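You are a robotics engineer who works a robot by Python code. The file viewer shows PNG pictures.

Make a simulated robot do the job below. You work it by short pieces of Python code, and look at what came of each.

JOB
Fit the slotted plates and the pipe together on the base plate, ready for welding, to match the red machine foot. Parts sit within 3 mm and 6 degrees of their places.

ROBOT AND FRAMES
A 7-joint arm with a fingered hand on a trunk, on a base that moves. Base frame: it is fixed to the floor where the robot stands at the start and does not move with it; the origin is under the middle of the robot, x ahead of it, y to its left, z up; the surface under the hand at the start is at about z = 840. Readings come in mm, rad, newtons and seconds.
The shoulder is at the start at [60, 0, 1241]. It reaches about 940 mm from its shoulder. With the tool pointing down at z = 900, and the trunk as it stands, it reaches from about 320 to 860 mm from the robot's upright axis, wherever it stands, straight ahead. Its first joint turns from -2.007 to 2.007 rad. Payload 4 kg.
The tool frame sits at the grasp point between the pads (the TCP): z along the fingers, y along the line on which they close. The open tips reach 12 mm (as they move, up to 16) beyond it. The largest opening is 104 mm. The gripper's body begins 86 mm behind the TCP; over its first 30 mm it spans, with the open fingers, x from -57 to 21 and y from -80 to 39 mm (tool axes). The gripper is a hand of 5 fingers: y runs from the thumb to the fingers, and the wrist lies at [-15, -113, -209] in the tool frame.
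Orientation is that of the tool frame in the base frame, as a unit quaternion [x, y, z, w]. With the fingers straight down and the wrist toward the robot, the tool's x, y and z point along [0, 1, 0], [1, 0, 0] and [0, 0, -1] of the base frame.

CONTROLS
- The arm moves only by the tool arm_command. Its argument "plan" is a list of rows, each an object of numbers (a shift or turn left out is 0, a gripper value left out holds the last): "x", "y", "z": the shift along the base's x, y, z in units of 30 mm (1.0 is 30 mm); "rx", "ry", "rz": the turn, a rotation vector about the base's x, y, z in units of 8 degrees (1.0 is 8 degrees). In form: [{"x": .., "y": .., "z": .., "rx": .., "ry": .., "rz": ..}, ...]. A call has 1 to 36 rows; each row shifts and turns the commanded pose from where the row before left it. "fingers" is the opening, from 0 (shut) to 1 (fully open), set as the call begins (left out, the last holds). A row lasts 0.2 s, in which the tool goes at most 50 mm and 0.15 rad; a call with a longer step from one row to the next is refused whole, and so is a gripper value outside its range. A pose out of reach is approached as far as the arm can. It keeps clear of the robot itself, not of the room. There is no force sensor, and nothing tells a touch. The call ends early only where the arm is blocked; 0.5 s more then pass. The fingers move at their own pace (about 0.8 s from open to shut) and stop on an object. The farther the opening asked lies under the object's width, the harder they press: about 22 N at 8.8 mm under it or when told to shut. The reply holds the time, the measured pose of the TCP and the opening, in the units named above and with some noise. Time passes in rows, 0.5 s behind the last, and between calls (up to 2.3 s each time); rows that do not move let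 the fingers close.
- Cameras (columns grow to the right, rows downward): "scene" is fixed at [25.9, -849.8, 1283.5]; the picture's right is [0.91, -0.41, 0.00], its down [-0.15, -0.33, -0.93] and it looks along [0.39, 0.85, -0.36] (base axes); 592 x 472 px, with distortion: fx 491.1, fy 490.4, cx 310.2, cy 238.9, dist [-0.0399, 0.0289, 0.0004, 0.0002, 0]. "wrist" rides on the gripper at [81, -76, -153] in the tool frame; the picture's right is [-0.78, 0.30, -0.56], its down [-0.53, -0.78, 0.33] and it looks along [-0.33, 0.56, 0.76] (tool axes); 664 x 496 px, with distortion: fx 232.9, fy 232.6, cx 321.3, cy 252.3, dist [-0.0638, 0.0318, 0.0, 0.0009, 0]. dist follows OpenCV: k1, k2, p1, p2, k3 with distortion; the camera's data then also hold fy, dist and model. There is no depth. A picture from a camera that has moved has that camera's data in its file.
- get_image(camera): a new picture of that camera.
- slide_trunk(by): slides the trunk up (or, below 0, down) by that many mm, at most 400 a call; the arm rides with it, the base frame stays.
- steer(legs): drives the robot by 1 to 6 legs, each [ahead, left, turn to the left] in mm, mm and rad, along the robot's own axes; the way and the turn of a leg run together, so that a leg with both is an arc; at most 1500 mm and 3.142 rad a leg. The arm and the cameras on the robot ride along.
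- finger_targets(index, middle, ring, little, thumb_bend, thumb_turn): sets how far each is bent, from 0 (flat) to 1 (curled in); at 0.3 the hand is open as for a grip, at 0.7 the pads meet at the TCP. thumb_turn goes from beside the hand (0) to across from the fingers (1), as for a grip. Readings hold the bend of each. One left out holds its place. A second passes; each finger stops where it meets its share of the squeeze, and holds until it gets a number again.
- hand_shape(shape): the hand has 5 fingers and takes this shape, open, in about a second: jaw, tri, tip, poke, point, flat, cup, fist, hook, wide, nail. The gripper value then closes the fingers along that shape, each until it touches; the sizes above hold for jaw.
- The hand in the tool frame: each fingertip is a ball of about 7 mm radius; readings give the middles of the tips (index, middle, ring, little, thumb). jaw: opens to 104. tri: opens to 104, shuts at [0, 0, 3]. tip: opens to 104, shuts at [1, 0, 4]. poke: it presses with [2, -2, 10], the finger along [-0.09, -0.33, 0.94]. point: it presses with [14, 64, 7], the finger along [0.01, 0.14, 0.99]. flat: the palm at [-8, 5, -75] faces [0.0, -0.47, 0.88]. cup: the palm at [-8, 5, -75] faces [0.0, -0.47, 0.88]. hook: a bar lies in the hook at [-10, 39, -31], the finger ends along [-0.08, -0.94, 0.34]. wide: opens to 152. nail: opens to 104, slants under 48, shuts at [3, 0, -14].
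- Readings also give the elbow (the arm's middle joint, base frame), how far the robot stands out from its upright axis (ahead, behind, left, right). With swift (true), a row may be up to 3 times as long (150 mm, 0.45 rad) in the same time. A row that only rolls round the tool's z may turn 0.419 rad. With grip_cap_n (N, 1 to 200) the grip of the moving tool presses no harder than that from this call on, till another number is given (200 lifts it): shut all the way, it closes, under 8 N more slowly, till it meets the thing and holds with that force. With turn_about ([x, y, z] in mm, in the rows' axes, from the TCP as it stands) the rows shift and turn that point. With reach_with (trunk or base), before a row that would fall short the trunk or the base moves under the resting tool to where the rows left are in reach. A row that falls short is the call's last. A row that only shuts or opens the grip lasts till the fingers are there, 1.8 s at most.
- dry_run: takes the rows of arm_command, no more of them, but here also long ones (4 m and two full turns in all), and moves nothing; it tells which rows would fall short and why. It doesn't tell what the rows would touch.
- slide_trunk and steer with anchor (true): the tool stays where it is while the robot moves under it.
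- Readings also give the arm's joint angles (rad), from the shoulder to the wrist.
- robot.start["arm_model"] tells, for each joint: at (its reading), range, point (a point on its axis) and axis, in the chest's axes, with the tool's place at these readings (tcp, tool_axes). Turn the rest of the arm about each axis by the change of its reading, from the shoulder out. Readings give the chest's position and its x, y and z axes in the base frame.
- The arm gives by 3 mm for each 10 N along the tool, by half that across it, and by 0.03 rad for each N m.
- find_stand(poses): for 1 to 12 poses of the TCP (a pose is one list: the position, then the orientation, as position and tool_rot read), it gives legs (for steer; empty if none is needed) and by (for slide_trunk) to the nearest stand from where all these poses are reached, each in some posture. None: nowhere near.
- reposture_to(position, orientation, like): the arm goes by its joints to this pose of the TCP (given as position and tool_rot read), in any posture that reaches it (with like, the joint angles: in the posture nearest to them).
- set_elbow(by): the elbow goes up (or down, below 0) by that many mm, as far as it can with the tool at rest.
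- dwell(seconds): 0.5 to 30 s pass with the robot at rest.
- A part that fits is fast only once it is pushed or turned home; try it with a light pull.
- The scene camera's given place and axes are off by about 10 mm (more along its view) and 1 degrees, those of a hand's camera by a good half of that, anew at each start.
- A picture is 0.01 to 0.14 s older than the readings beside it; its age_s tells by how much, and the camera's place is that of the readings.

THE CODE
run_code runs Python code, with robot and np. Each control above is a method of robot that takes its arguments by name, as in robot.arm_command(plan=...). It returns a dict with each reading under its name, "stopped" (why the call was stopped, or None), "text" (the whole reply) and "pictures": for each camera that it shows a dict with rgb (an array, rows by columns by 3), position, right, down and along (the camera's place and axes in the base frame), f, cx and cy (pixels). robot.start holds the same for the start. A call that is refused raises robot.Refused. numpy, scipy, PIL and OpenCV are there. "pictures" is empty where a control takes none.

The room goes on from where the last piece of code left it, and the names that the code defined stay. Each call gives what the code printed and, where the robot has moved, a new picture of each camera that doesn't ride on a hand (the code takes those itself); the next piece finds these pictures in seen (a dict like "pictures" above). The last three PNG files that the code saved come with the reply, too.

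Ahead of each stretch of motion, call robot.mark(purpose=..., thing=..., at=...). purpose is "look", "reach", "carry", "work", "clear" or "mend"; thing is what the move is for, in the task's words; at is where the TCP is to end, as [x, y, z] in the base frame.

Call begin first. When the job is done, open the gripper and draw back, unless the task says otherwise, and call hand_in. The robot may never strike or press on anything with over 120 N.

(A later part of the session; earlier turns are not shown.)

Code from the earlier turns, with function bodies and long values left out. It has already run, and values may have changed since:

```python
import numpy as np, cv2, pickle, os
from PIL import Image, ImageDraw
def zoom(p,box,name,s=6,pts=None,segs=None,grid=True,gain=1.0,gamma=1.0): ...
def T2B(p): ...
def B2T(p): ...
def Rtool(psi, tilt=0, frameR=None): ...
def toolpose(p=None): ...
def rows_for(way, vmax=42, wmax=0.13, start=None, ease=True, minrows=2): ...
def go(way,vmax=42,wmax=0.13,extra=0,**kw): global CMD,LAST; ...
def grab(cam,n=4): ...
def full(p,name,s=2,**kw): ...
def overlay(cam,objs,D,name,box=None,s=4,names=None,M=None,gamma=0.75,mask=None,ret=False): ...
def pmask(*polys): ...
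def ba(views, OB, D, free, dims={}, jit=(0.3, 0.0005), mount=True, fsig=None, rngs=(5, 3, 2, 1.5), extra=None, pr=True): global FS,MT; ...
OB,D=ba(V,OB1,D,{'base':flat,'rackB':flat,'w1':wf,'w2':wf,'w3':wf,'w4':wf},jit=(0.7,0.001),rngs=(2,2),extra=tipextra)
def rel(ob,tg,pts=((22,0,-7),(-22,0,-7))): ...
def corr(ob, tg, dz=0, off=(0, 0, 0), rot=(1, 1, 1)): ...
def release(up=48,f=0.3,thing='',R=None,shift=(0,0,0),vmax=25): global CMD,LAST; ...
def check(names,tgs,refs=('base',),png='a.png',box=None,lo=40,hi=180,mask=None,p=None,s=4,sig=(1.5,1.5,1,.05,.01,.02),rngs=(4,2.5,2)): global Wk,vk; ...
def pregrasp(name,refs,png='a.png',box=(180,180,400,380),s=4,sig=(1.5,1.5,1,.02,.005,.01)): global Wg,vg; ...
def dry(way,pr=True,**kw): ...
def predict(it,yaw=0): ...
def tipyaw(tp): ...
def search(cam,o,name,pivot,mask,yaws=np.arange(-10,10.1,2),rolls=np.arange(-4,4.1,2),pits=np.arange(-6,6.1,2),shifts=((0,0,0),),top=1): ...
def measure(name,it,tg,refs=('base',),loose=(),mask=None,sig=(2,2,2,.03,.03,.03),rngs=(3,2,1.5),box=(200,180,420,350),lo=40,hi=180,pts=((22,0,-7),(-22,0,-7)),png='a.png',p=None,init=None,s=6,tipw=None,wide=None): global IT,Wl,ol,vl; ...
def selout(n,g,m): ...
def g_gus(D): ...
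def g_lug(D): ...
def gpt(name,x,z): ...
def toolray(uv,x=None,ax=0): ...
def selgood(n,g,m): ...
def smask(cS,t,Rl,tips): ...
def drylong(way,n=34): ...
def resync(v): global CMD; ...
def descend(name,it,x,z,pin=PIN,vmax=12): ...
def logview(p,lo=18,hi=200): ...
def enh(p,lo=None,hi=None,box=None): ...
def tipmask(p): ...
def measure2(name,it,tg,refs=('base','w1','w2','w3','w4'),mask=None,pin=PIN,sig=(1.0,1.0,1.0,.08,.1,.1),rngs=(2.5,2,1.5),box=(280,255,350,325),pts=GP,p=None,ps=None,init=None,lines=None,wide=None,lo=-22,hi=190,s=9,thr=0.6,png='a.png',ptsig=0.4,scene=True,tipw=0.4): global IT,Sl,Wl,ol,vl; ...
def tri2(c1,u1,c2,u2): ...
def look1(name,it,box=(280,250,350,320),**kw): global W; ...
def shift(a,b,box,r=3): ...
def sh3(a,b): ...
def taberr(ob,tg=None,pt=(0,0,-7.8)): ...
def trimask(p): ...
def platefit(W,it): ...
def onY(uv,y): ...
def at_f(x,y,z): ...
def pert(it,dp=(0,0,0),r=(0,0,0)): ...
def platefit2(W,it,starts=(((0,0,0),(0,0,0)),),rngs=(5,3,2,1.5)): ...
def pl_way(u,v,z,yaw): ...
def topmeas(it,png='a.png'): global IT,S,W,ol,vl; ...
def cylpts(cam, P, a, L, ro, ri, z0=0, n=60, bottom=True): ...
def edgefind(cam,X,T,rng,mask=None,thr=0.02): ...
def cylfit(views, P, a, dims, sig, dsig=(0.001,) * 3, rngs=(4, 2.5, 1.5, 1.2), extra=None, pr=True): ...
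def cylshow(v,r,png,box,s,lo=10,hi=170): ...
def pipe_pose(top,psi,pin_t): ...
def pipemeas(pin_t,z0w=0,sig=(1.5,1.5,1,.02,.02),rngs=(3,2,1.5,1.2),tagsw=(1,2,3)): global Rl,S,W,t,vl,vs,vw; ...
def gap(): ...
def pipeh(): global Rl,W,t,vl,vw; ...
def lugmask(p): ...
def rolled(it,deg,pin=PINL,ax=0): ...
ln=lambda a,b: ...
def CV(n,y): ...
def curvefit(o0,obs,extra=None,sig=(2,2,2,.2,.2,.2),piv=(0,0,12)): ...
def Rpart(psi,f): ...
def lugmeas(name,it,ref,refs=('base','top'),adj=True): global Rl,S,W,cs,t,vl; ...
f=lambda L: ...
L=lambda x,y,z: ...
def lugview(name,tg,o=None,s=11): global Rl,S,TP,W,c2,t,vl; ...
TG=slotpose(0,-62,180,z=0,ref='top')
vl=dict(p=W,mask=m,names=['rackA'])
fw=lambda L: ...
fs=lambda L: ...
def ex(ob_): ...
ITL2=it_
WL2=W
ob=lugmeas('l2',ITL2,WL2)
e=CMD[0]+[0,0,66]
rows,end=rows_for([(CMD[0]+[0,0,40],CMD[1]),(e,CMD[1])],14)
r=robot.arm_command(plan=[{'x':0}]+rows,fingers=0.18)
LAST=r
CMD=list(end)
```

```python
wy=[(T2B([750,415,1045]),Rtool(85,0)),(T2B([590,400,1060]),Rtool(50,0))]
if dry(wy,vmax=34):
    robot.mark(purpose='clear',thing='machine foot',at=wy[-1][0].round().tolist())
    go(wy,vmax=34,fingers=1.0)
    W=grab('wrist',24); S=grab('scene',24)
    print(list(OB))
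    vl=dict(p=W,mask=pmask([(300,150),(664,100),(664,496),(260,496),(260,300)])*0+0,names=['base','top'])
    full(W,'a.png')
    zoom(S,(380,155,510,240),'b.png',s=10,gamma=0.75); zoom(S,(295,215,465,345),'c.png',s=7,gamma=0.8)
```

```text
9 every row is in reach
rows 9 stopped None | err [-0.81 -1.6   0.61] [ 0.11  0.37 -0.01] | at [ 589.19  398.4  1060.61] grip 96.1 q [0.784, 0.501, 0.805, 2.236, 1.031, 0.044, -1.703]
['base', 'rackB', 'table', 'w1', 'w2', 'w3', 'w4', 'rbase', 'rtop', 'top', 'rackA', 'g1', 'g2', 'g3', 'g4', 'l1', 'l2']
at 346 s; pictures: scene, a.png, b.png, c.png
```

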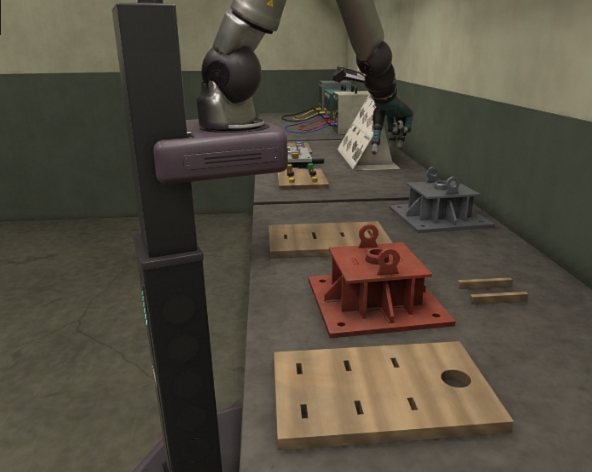

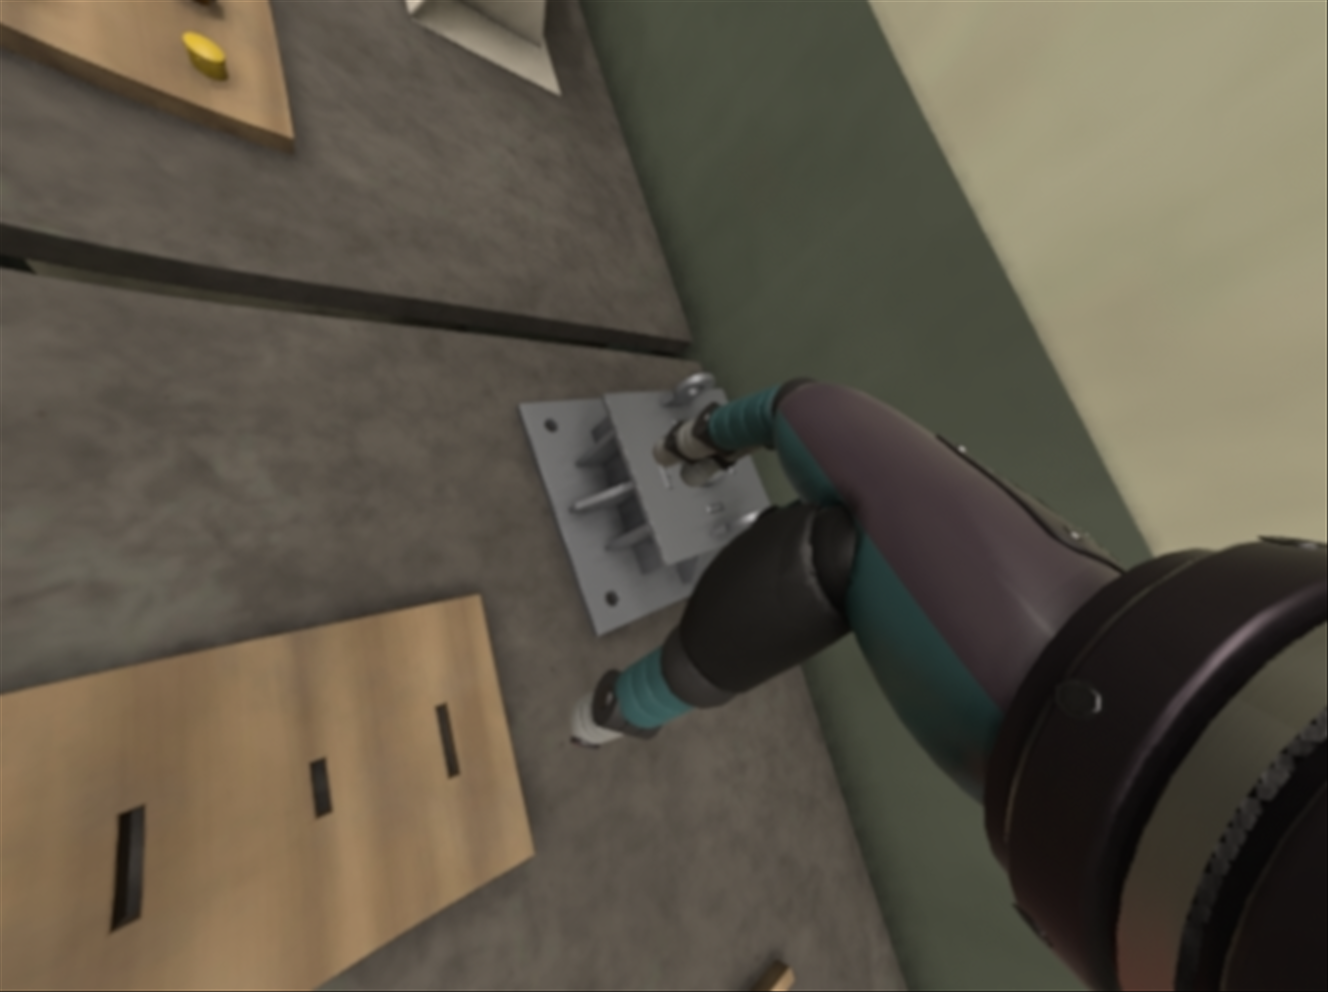

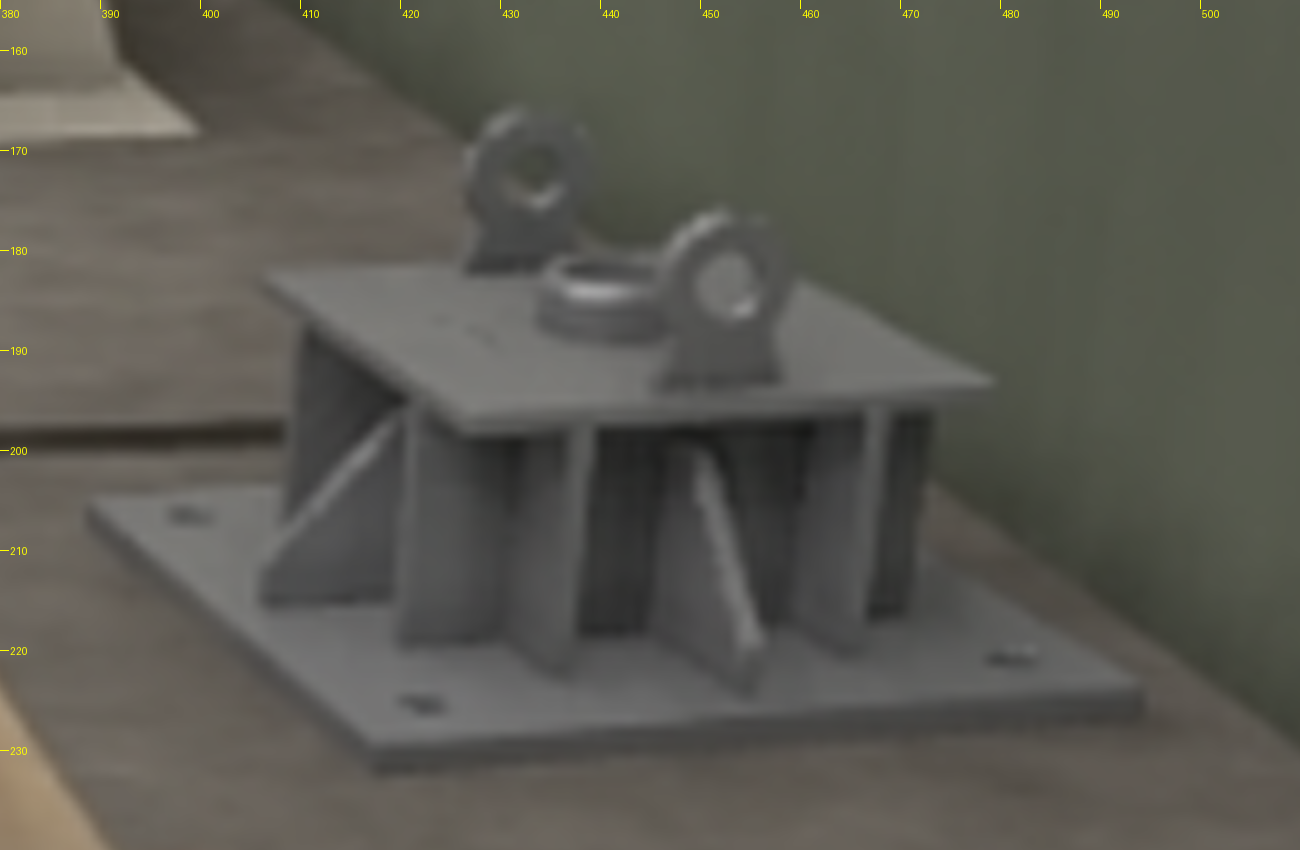

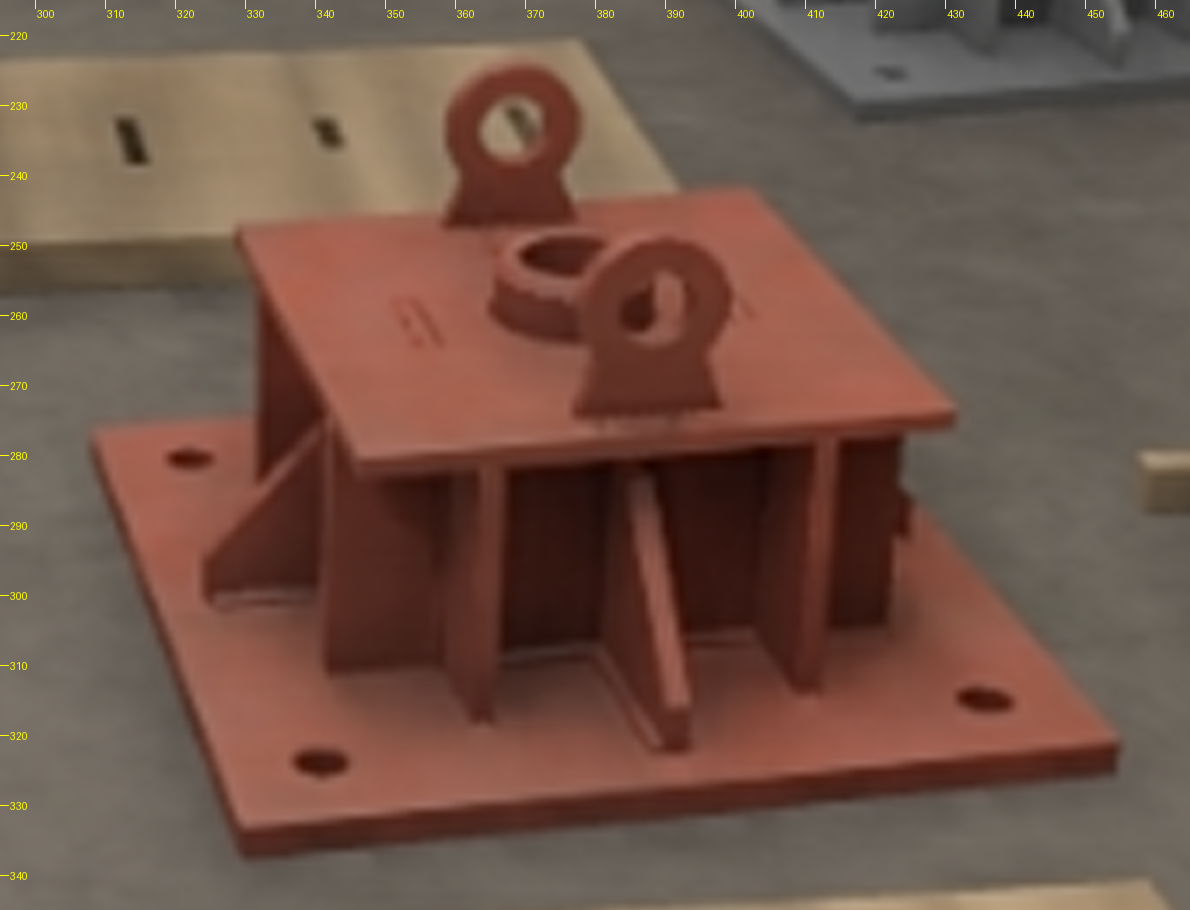

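```python
names=['base','w1','w2','w3','w4','g1','g2','g3','g4','top','l1','l2']
mw=pmask([(322,215),(400,185),(664,200),(664,496),(280,400),(280,350),(340,300),(372,255),(335,245)])
oo=dict(OB); vl=dict(p=W,mask=mw,names=['base','top']); ba([vl],oo,D,{},jit=(3,0.004),mount=False,rngs=(5,3,1.5))
box=(250,175,395,325); overlay(enh(vl['cam'],20,170,box),oo,D,'a.png',box=box,s=8,gamma=0.8,names=names)
v2=dict(p=S,mask=np.zeros((472,592),np.uint8),names=['base','top','g2','g3','w1','w2','w4']); ba([v2],oo,D,{},jit=(0.01,0.001),mount=False,rngs=(1.5,1.2))
box=(383,158,500,238); overlay(enh(v2['cam'],20,140,box),oo,D,'b.png',box=box,s=12,gamma=0.8,names=names)
s0=robot.start['pictures']['scene']['rgb']
Image.fromarray(np.hstack([np.asarray(s0)[100:,230:].astype(np.uint8),np.clip(S['rgb'],0,255)[100:,230:].astype(np.uint8)])).resize((1448,744),Image.BICUBIC).save('c.png')
```

```text
view 0 {'base': 48, 'top': 30} med 0.12 [ 0.81 -0.97 -1.29] [ 0.07  0.02 -0.06]
 view 0 {'base': 48, 'top': 17, 'g2': 8, 'g3': 2, 'w1': 19, 'w2': 4, 'w4': 4} med 0.11 [-0.  0.  0.] [-0.    0.01  0.04]
at 346 s; pictures: a.png, b.png, c.png
```

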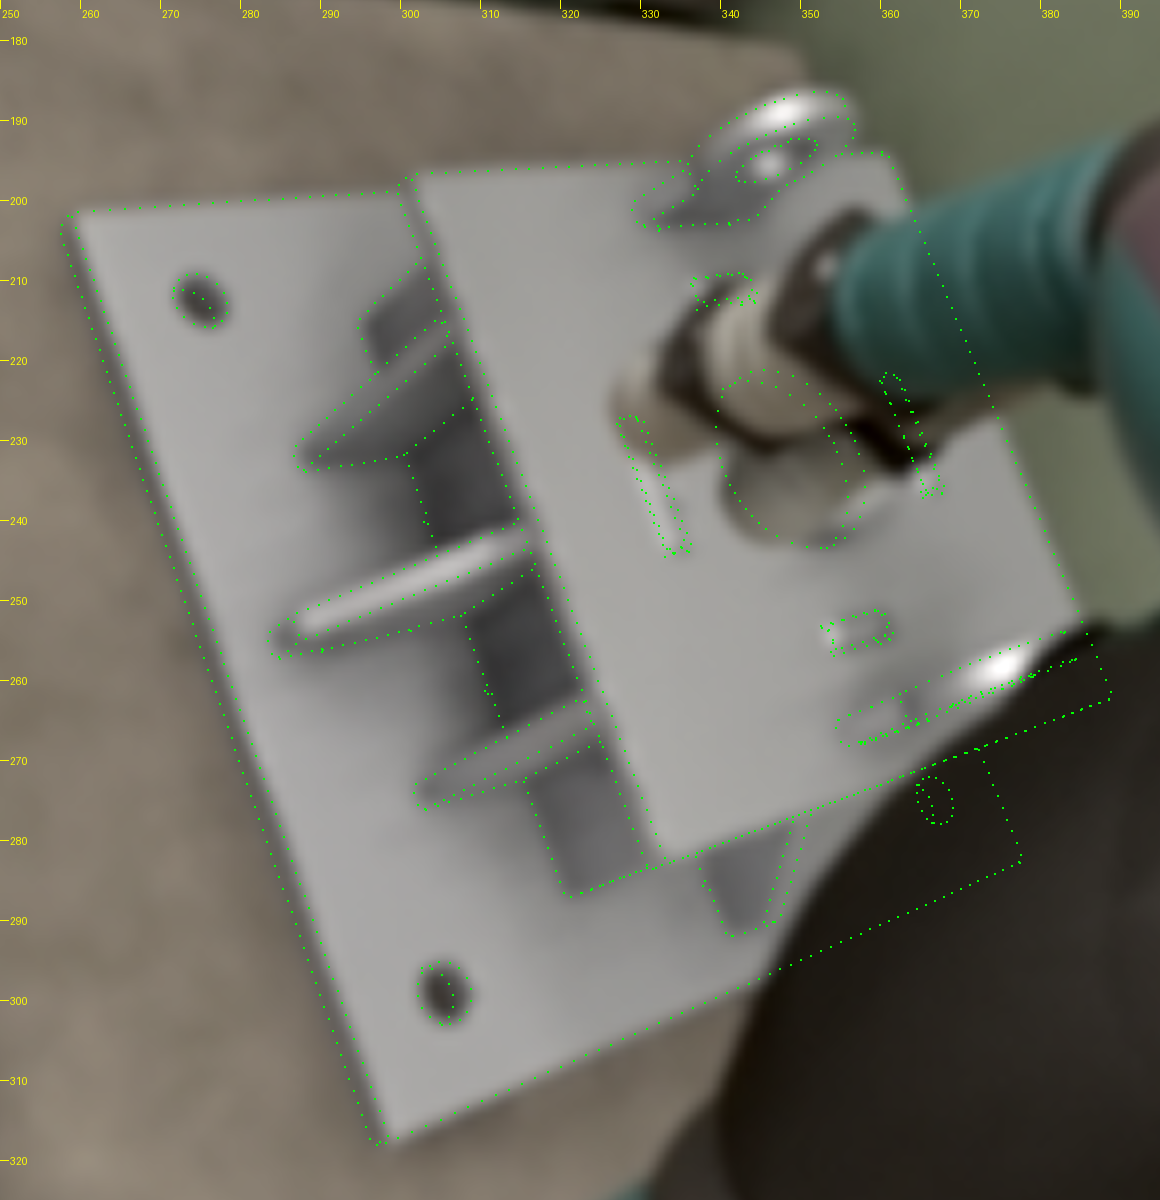

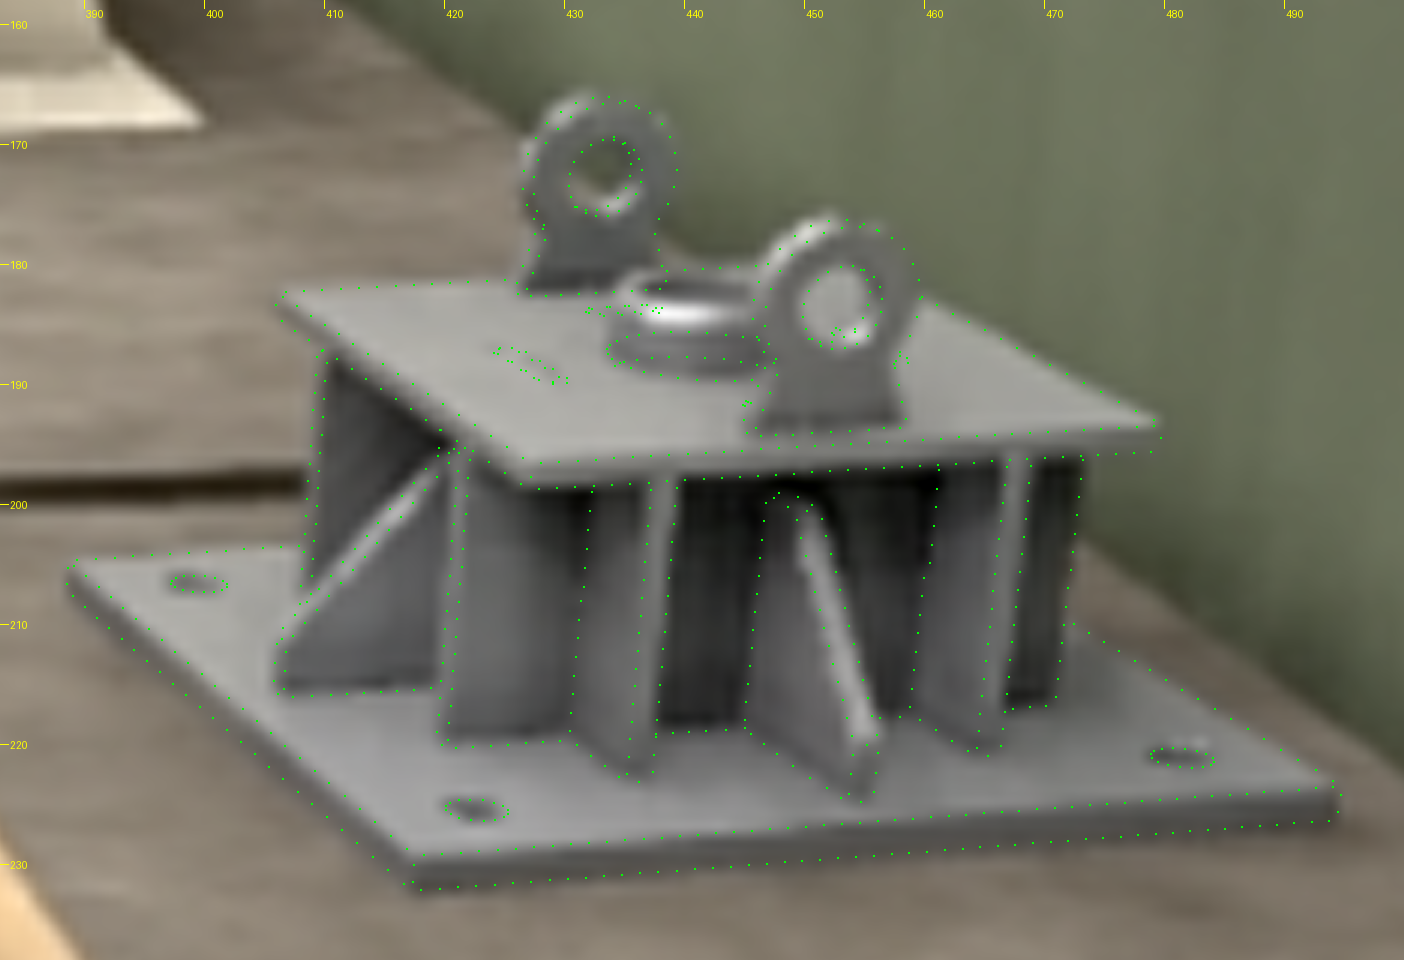

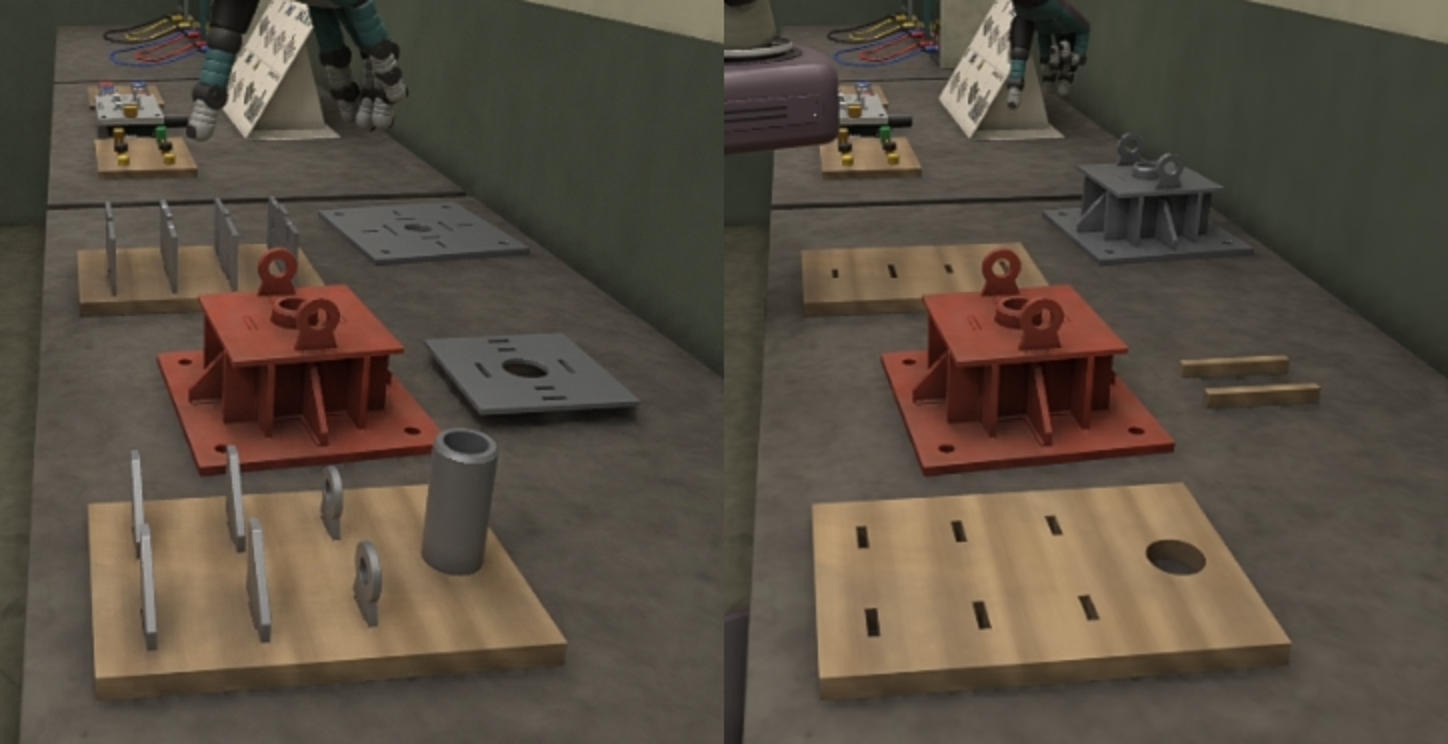

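Request:
hand_in()

```text
Handed in.
```

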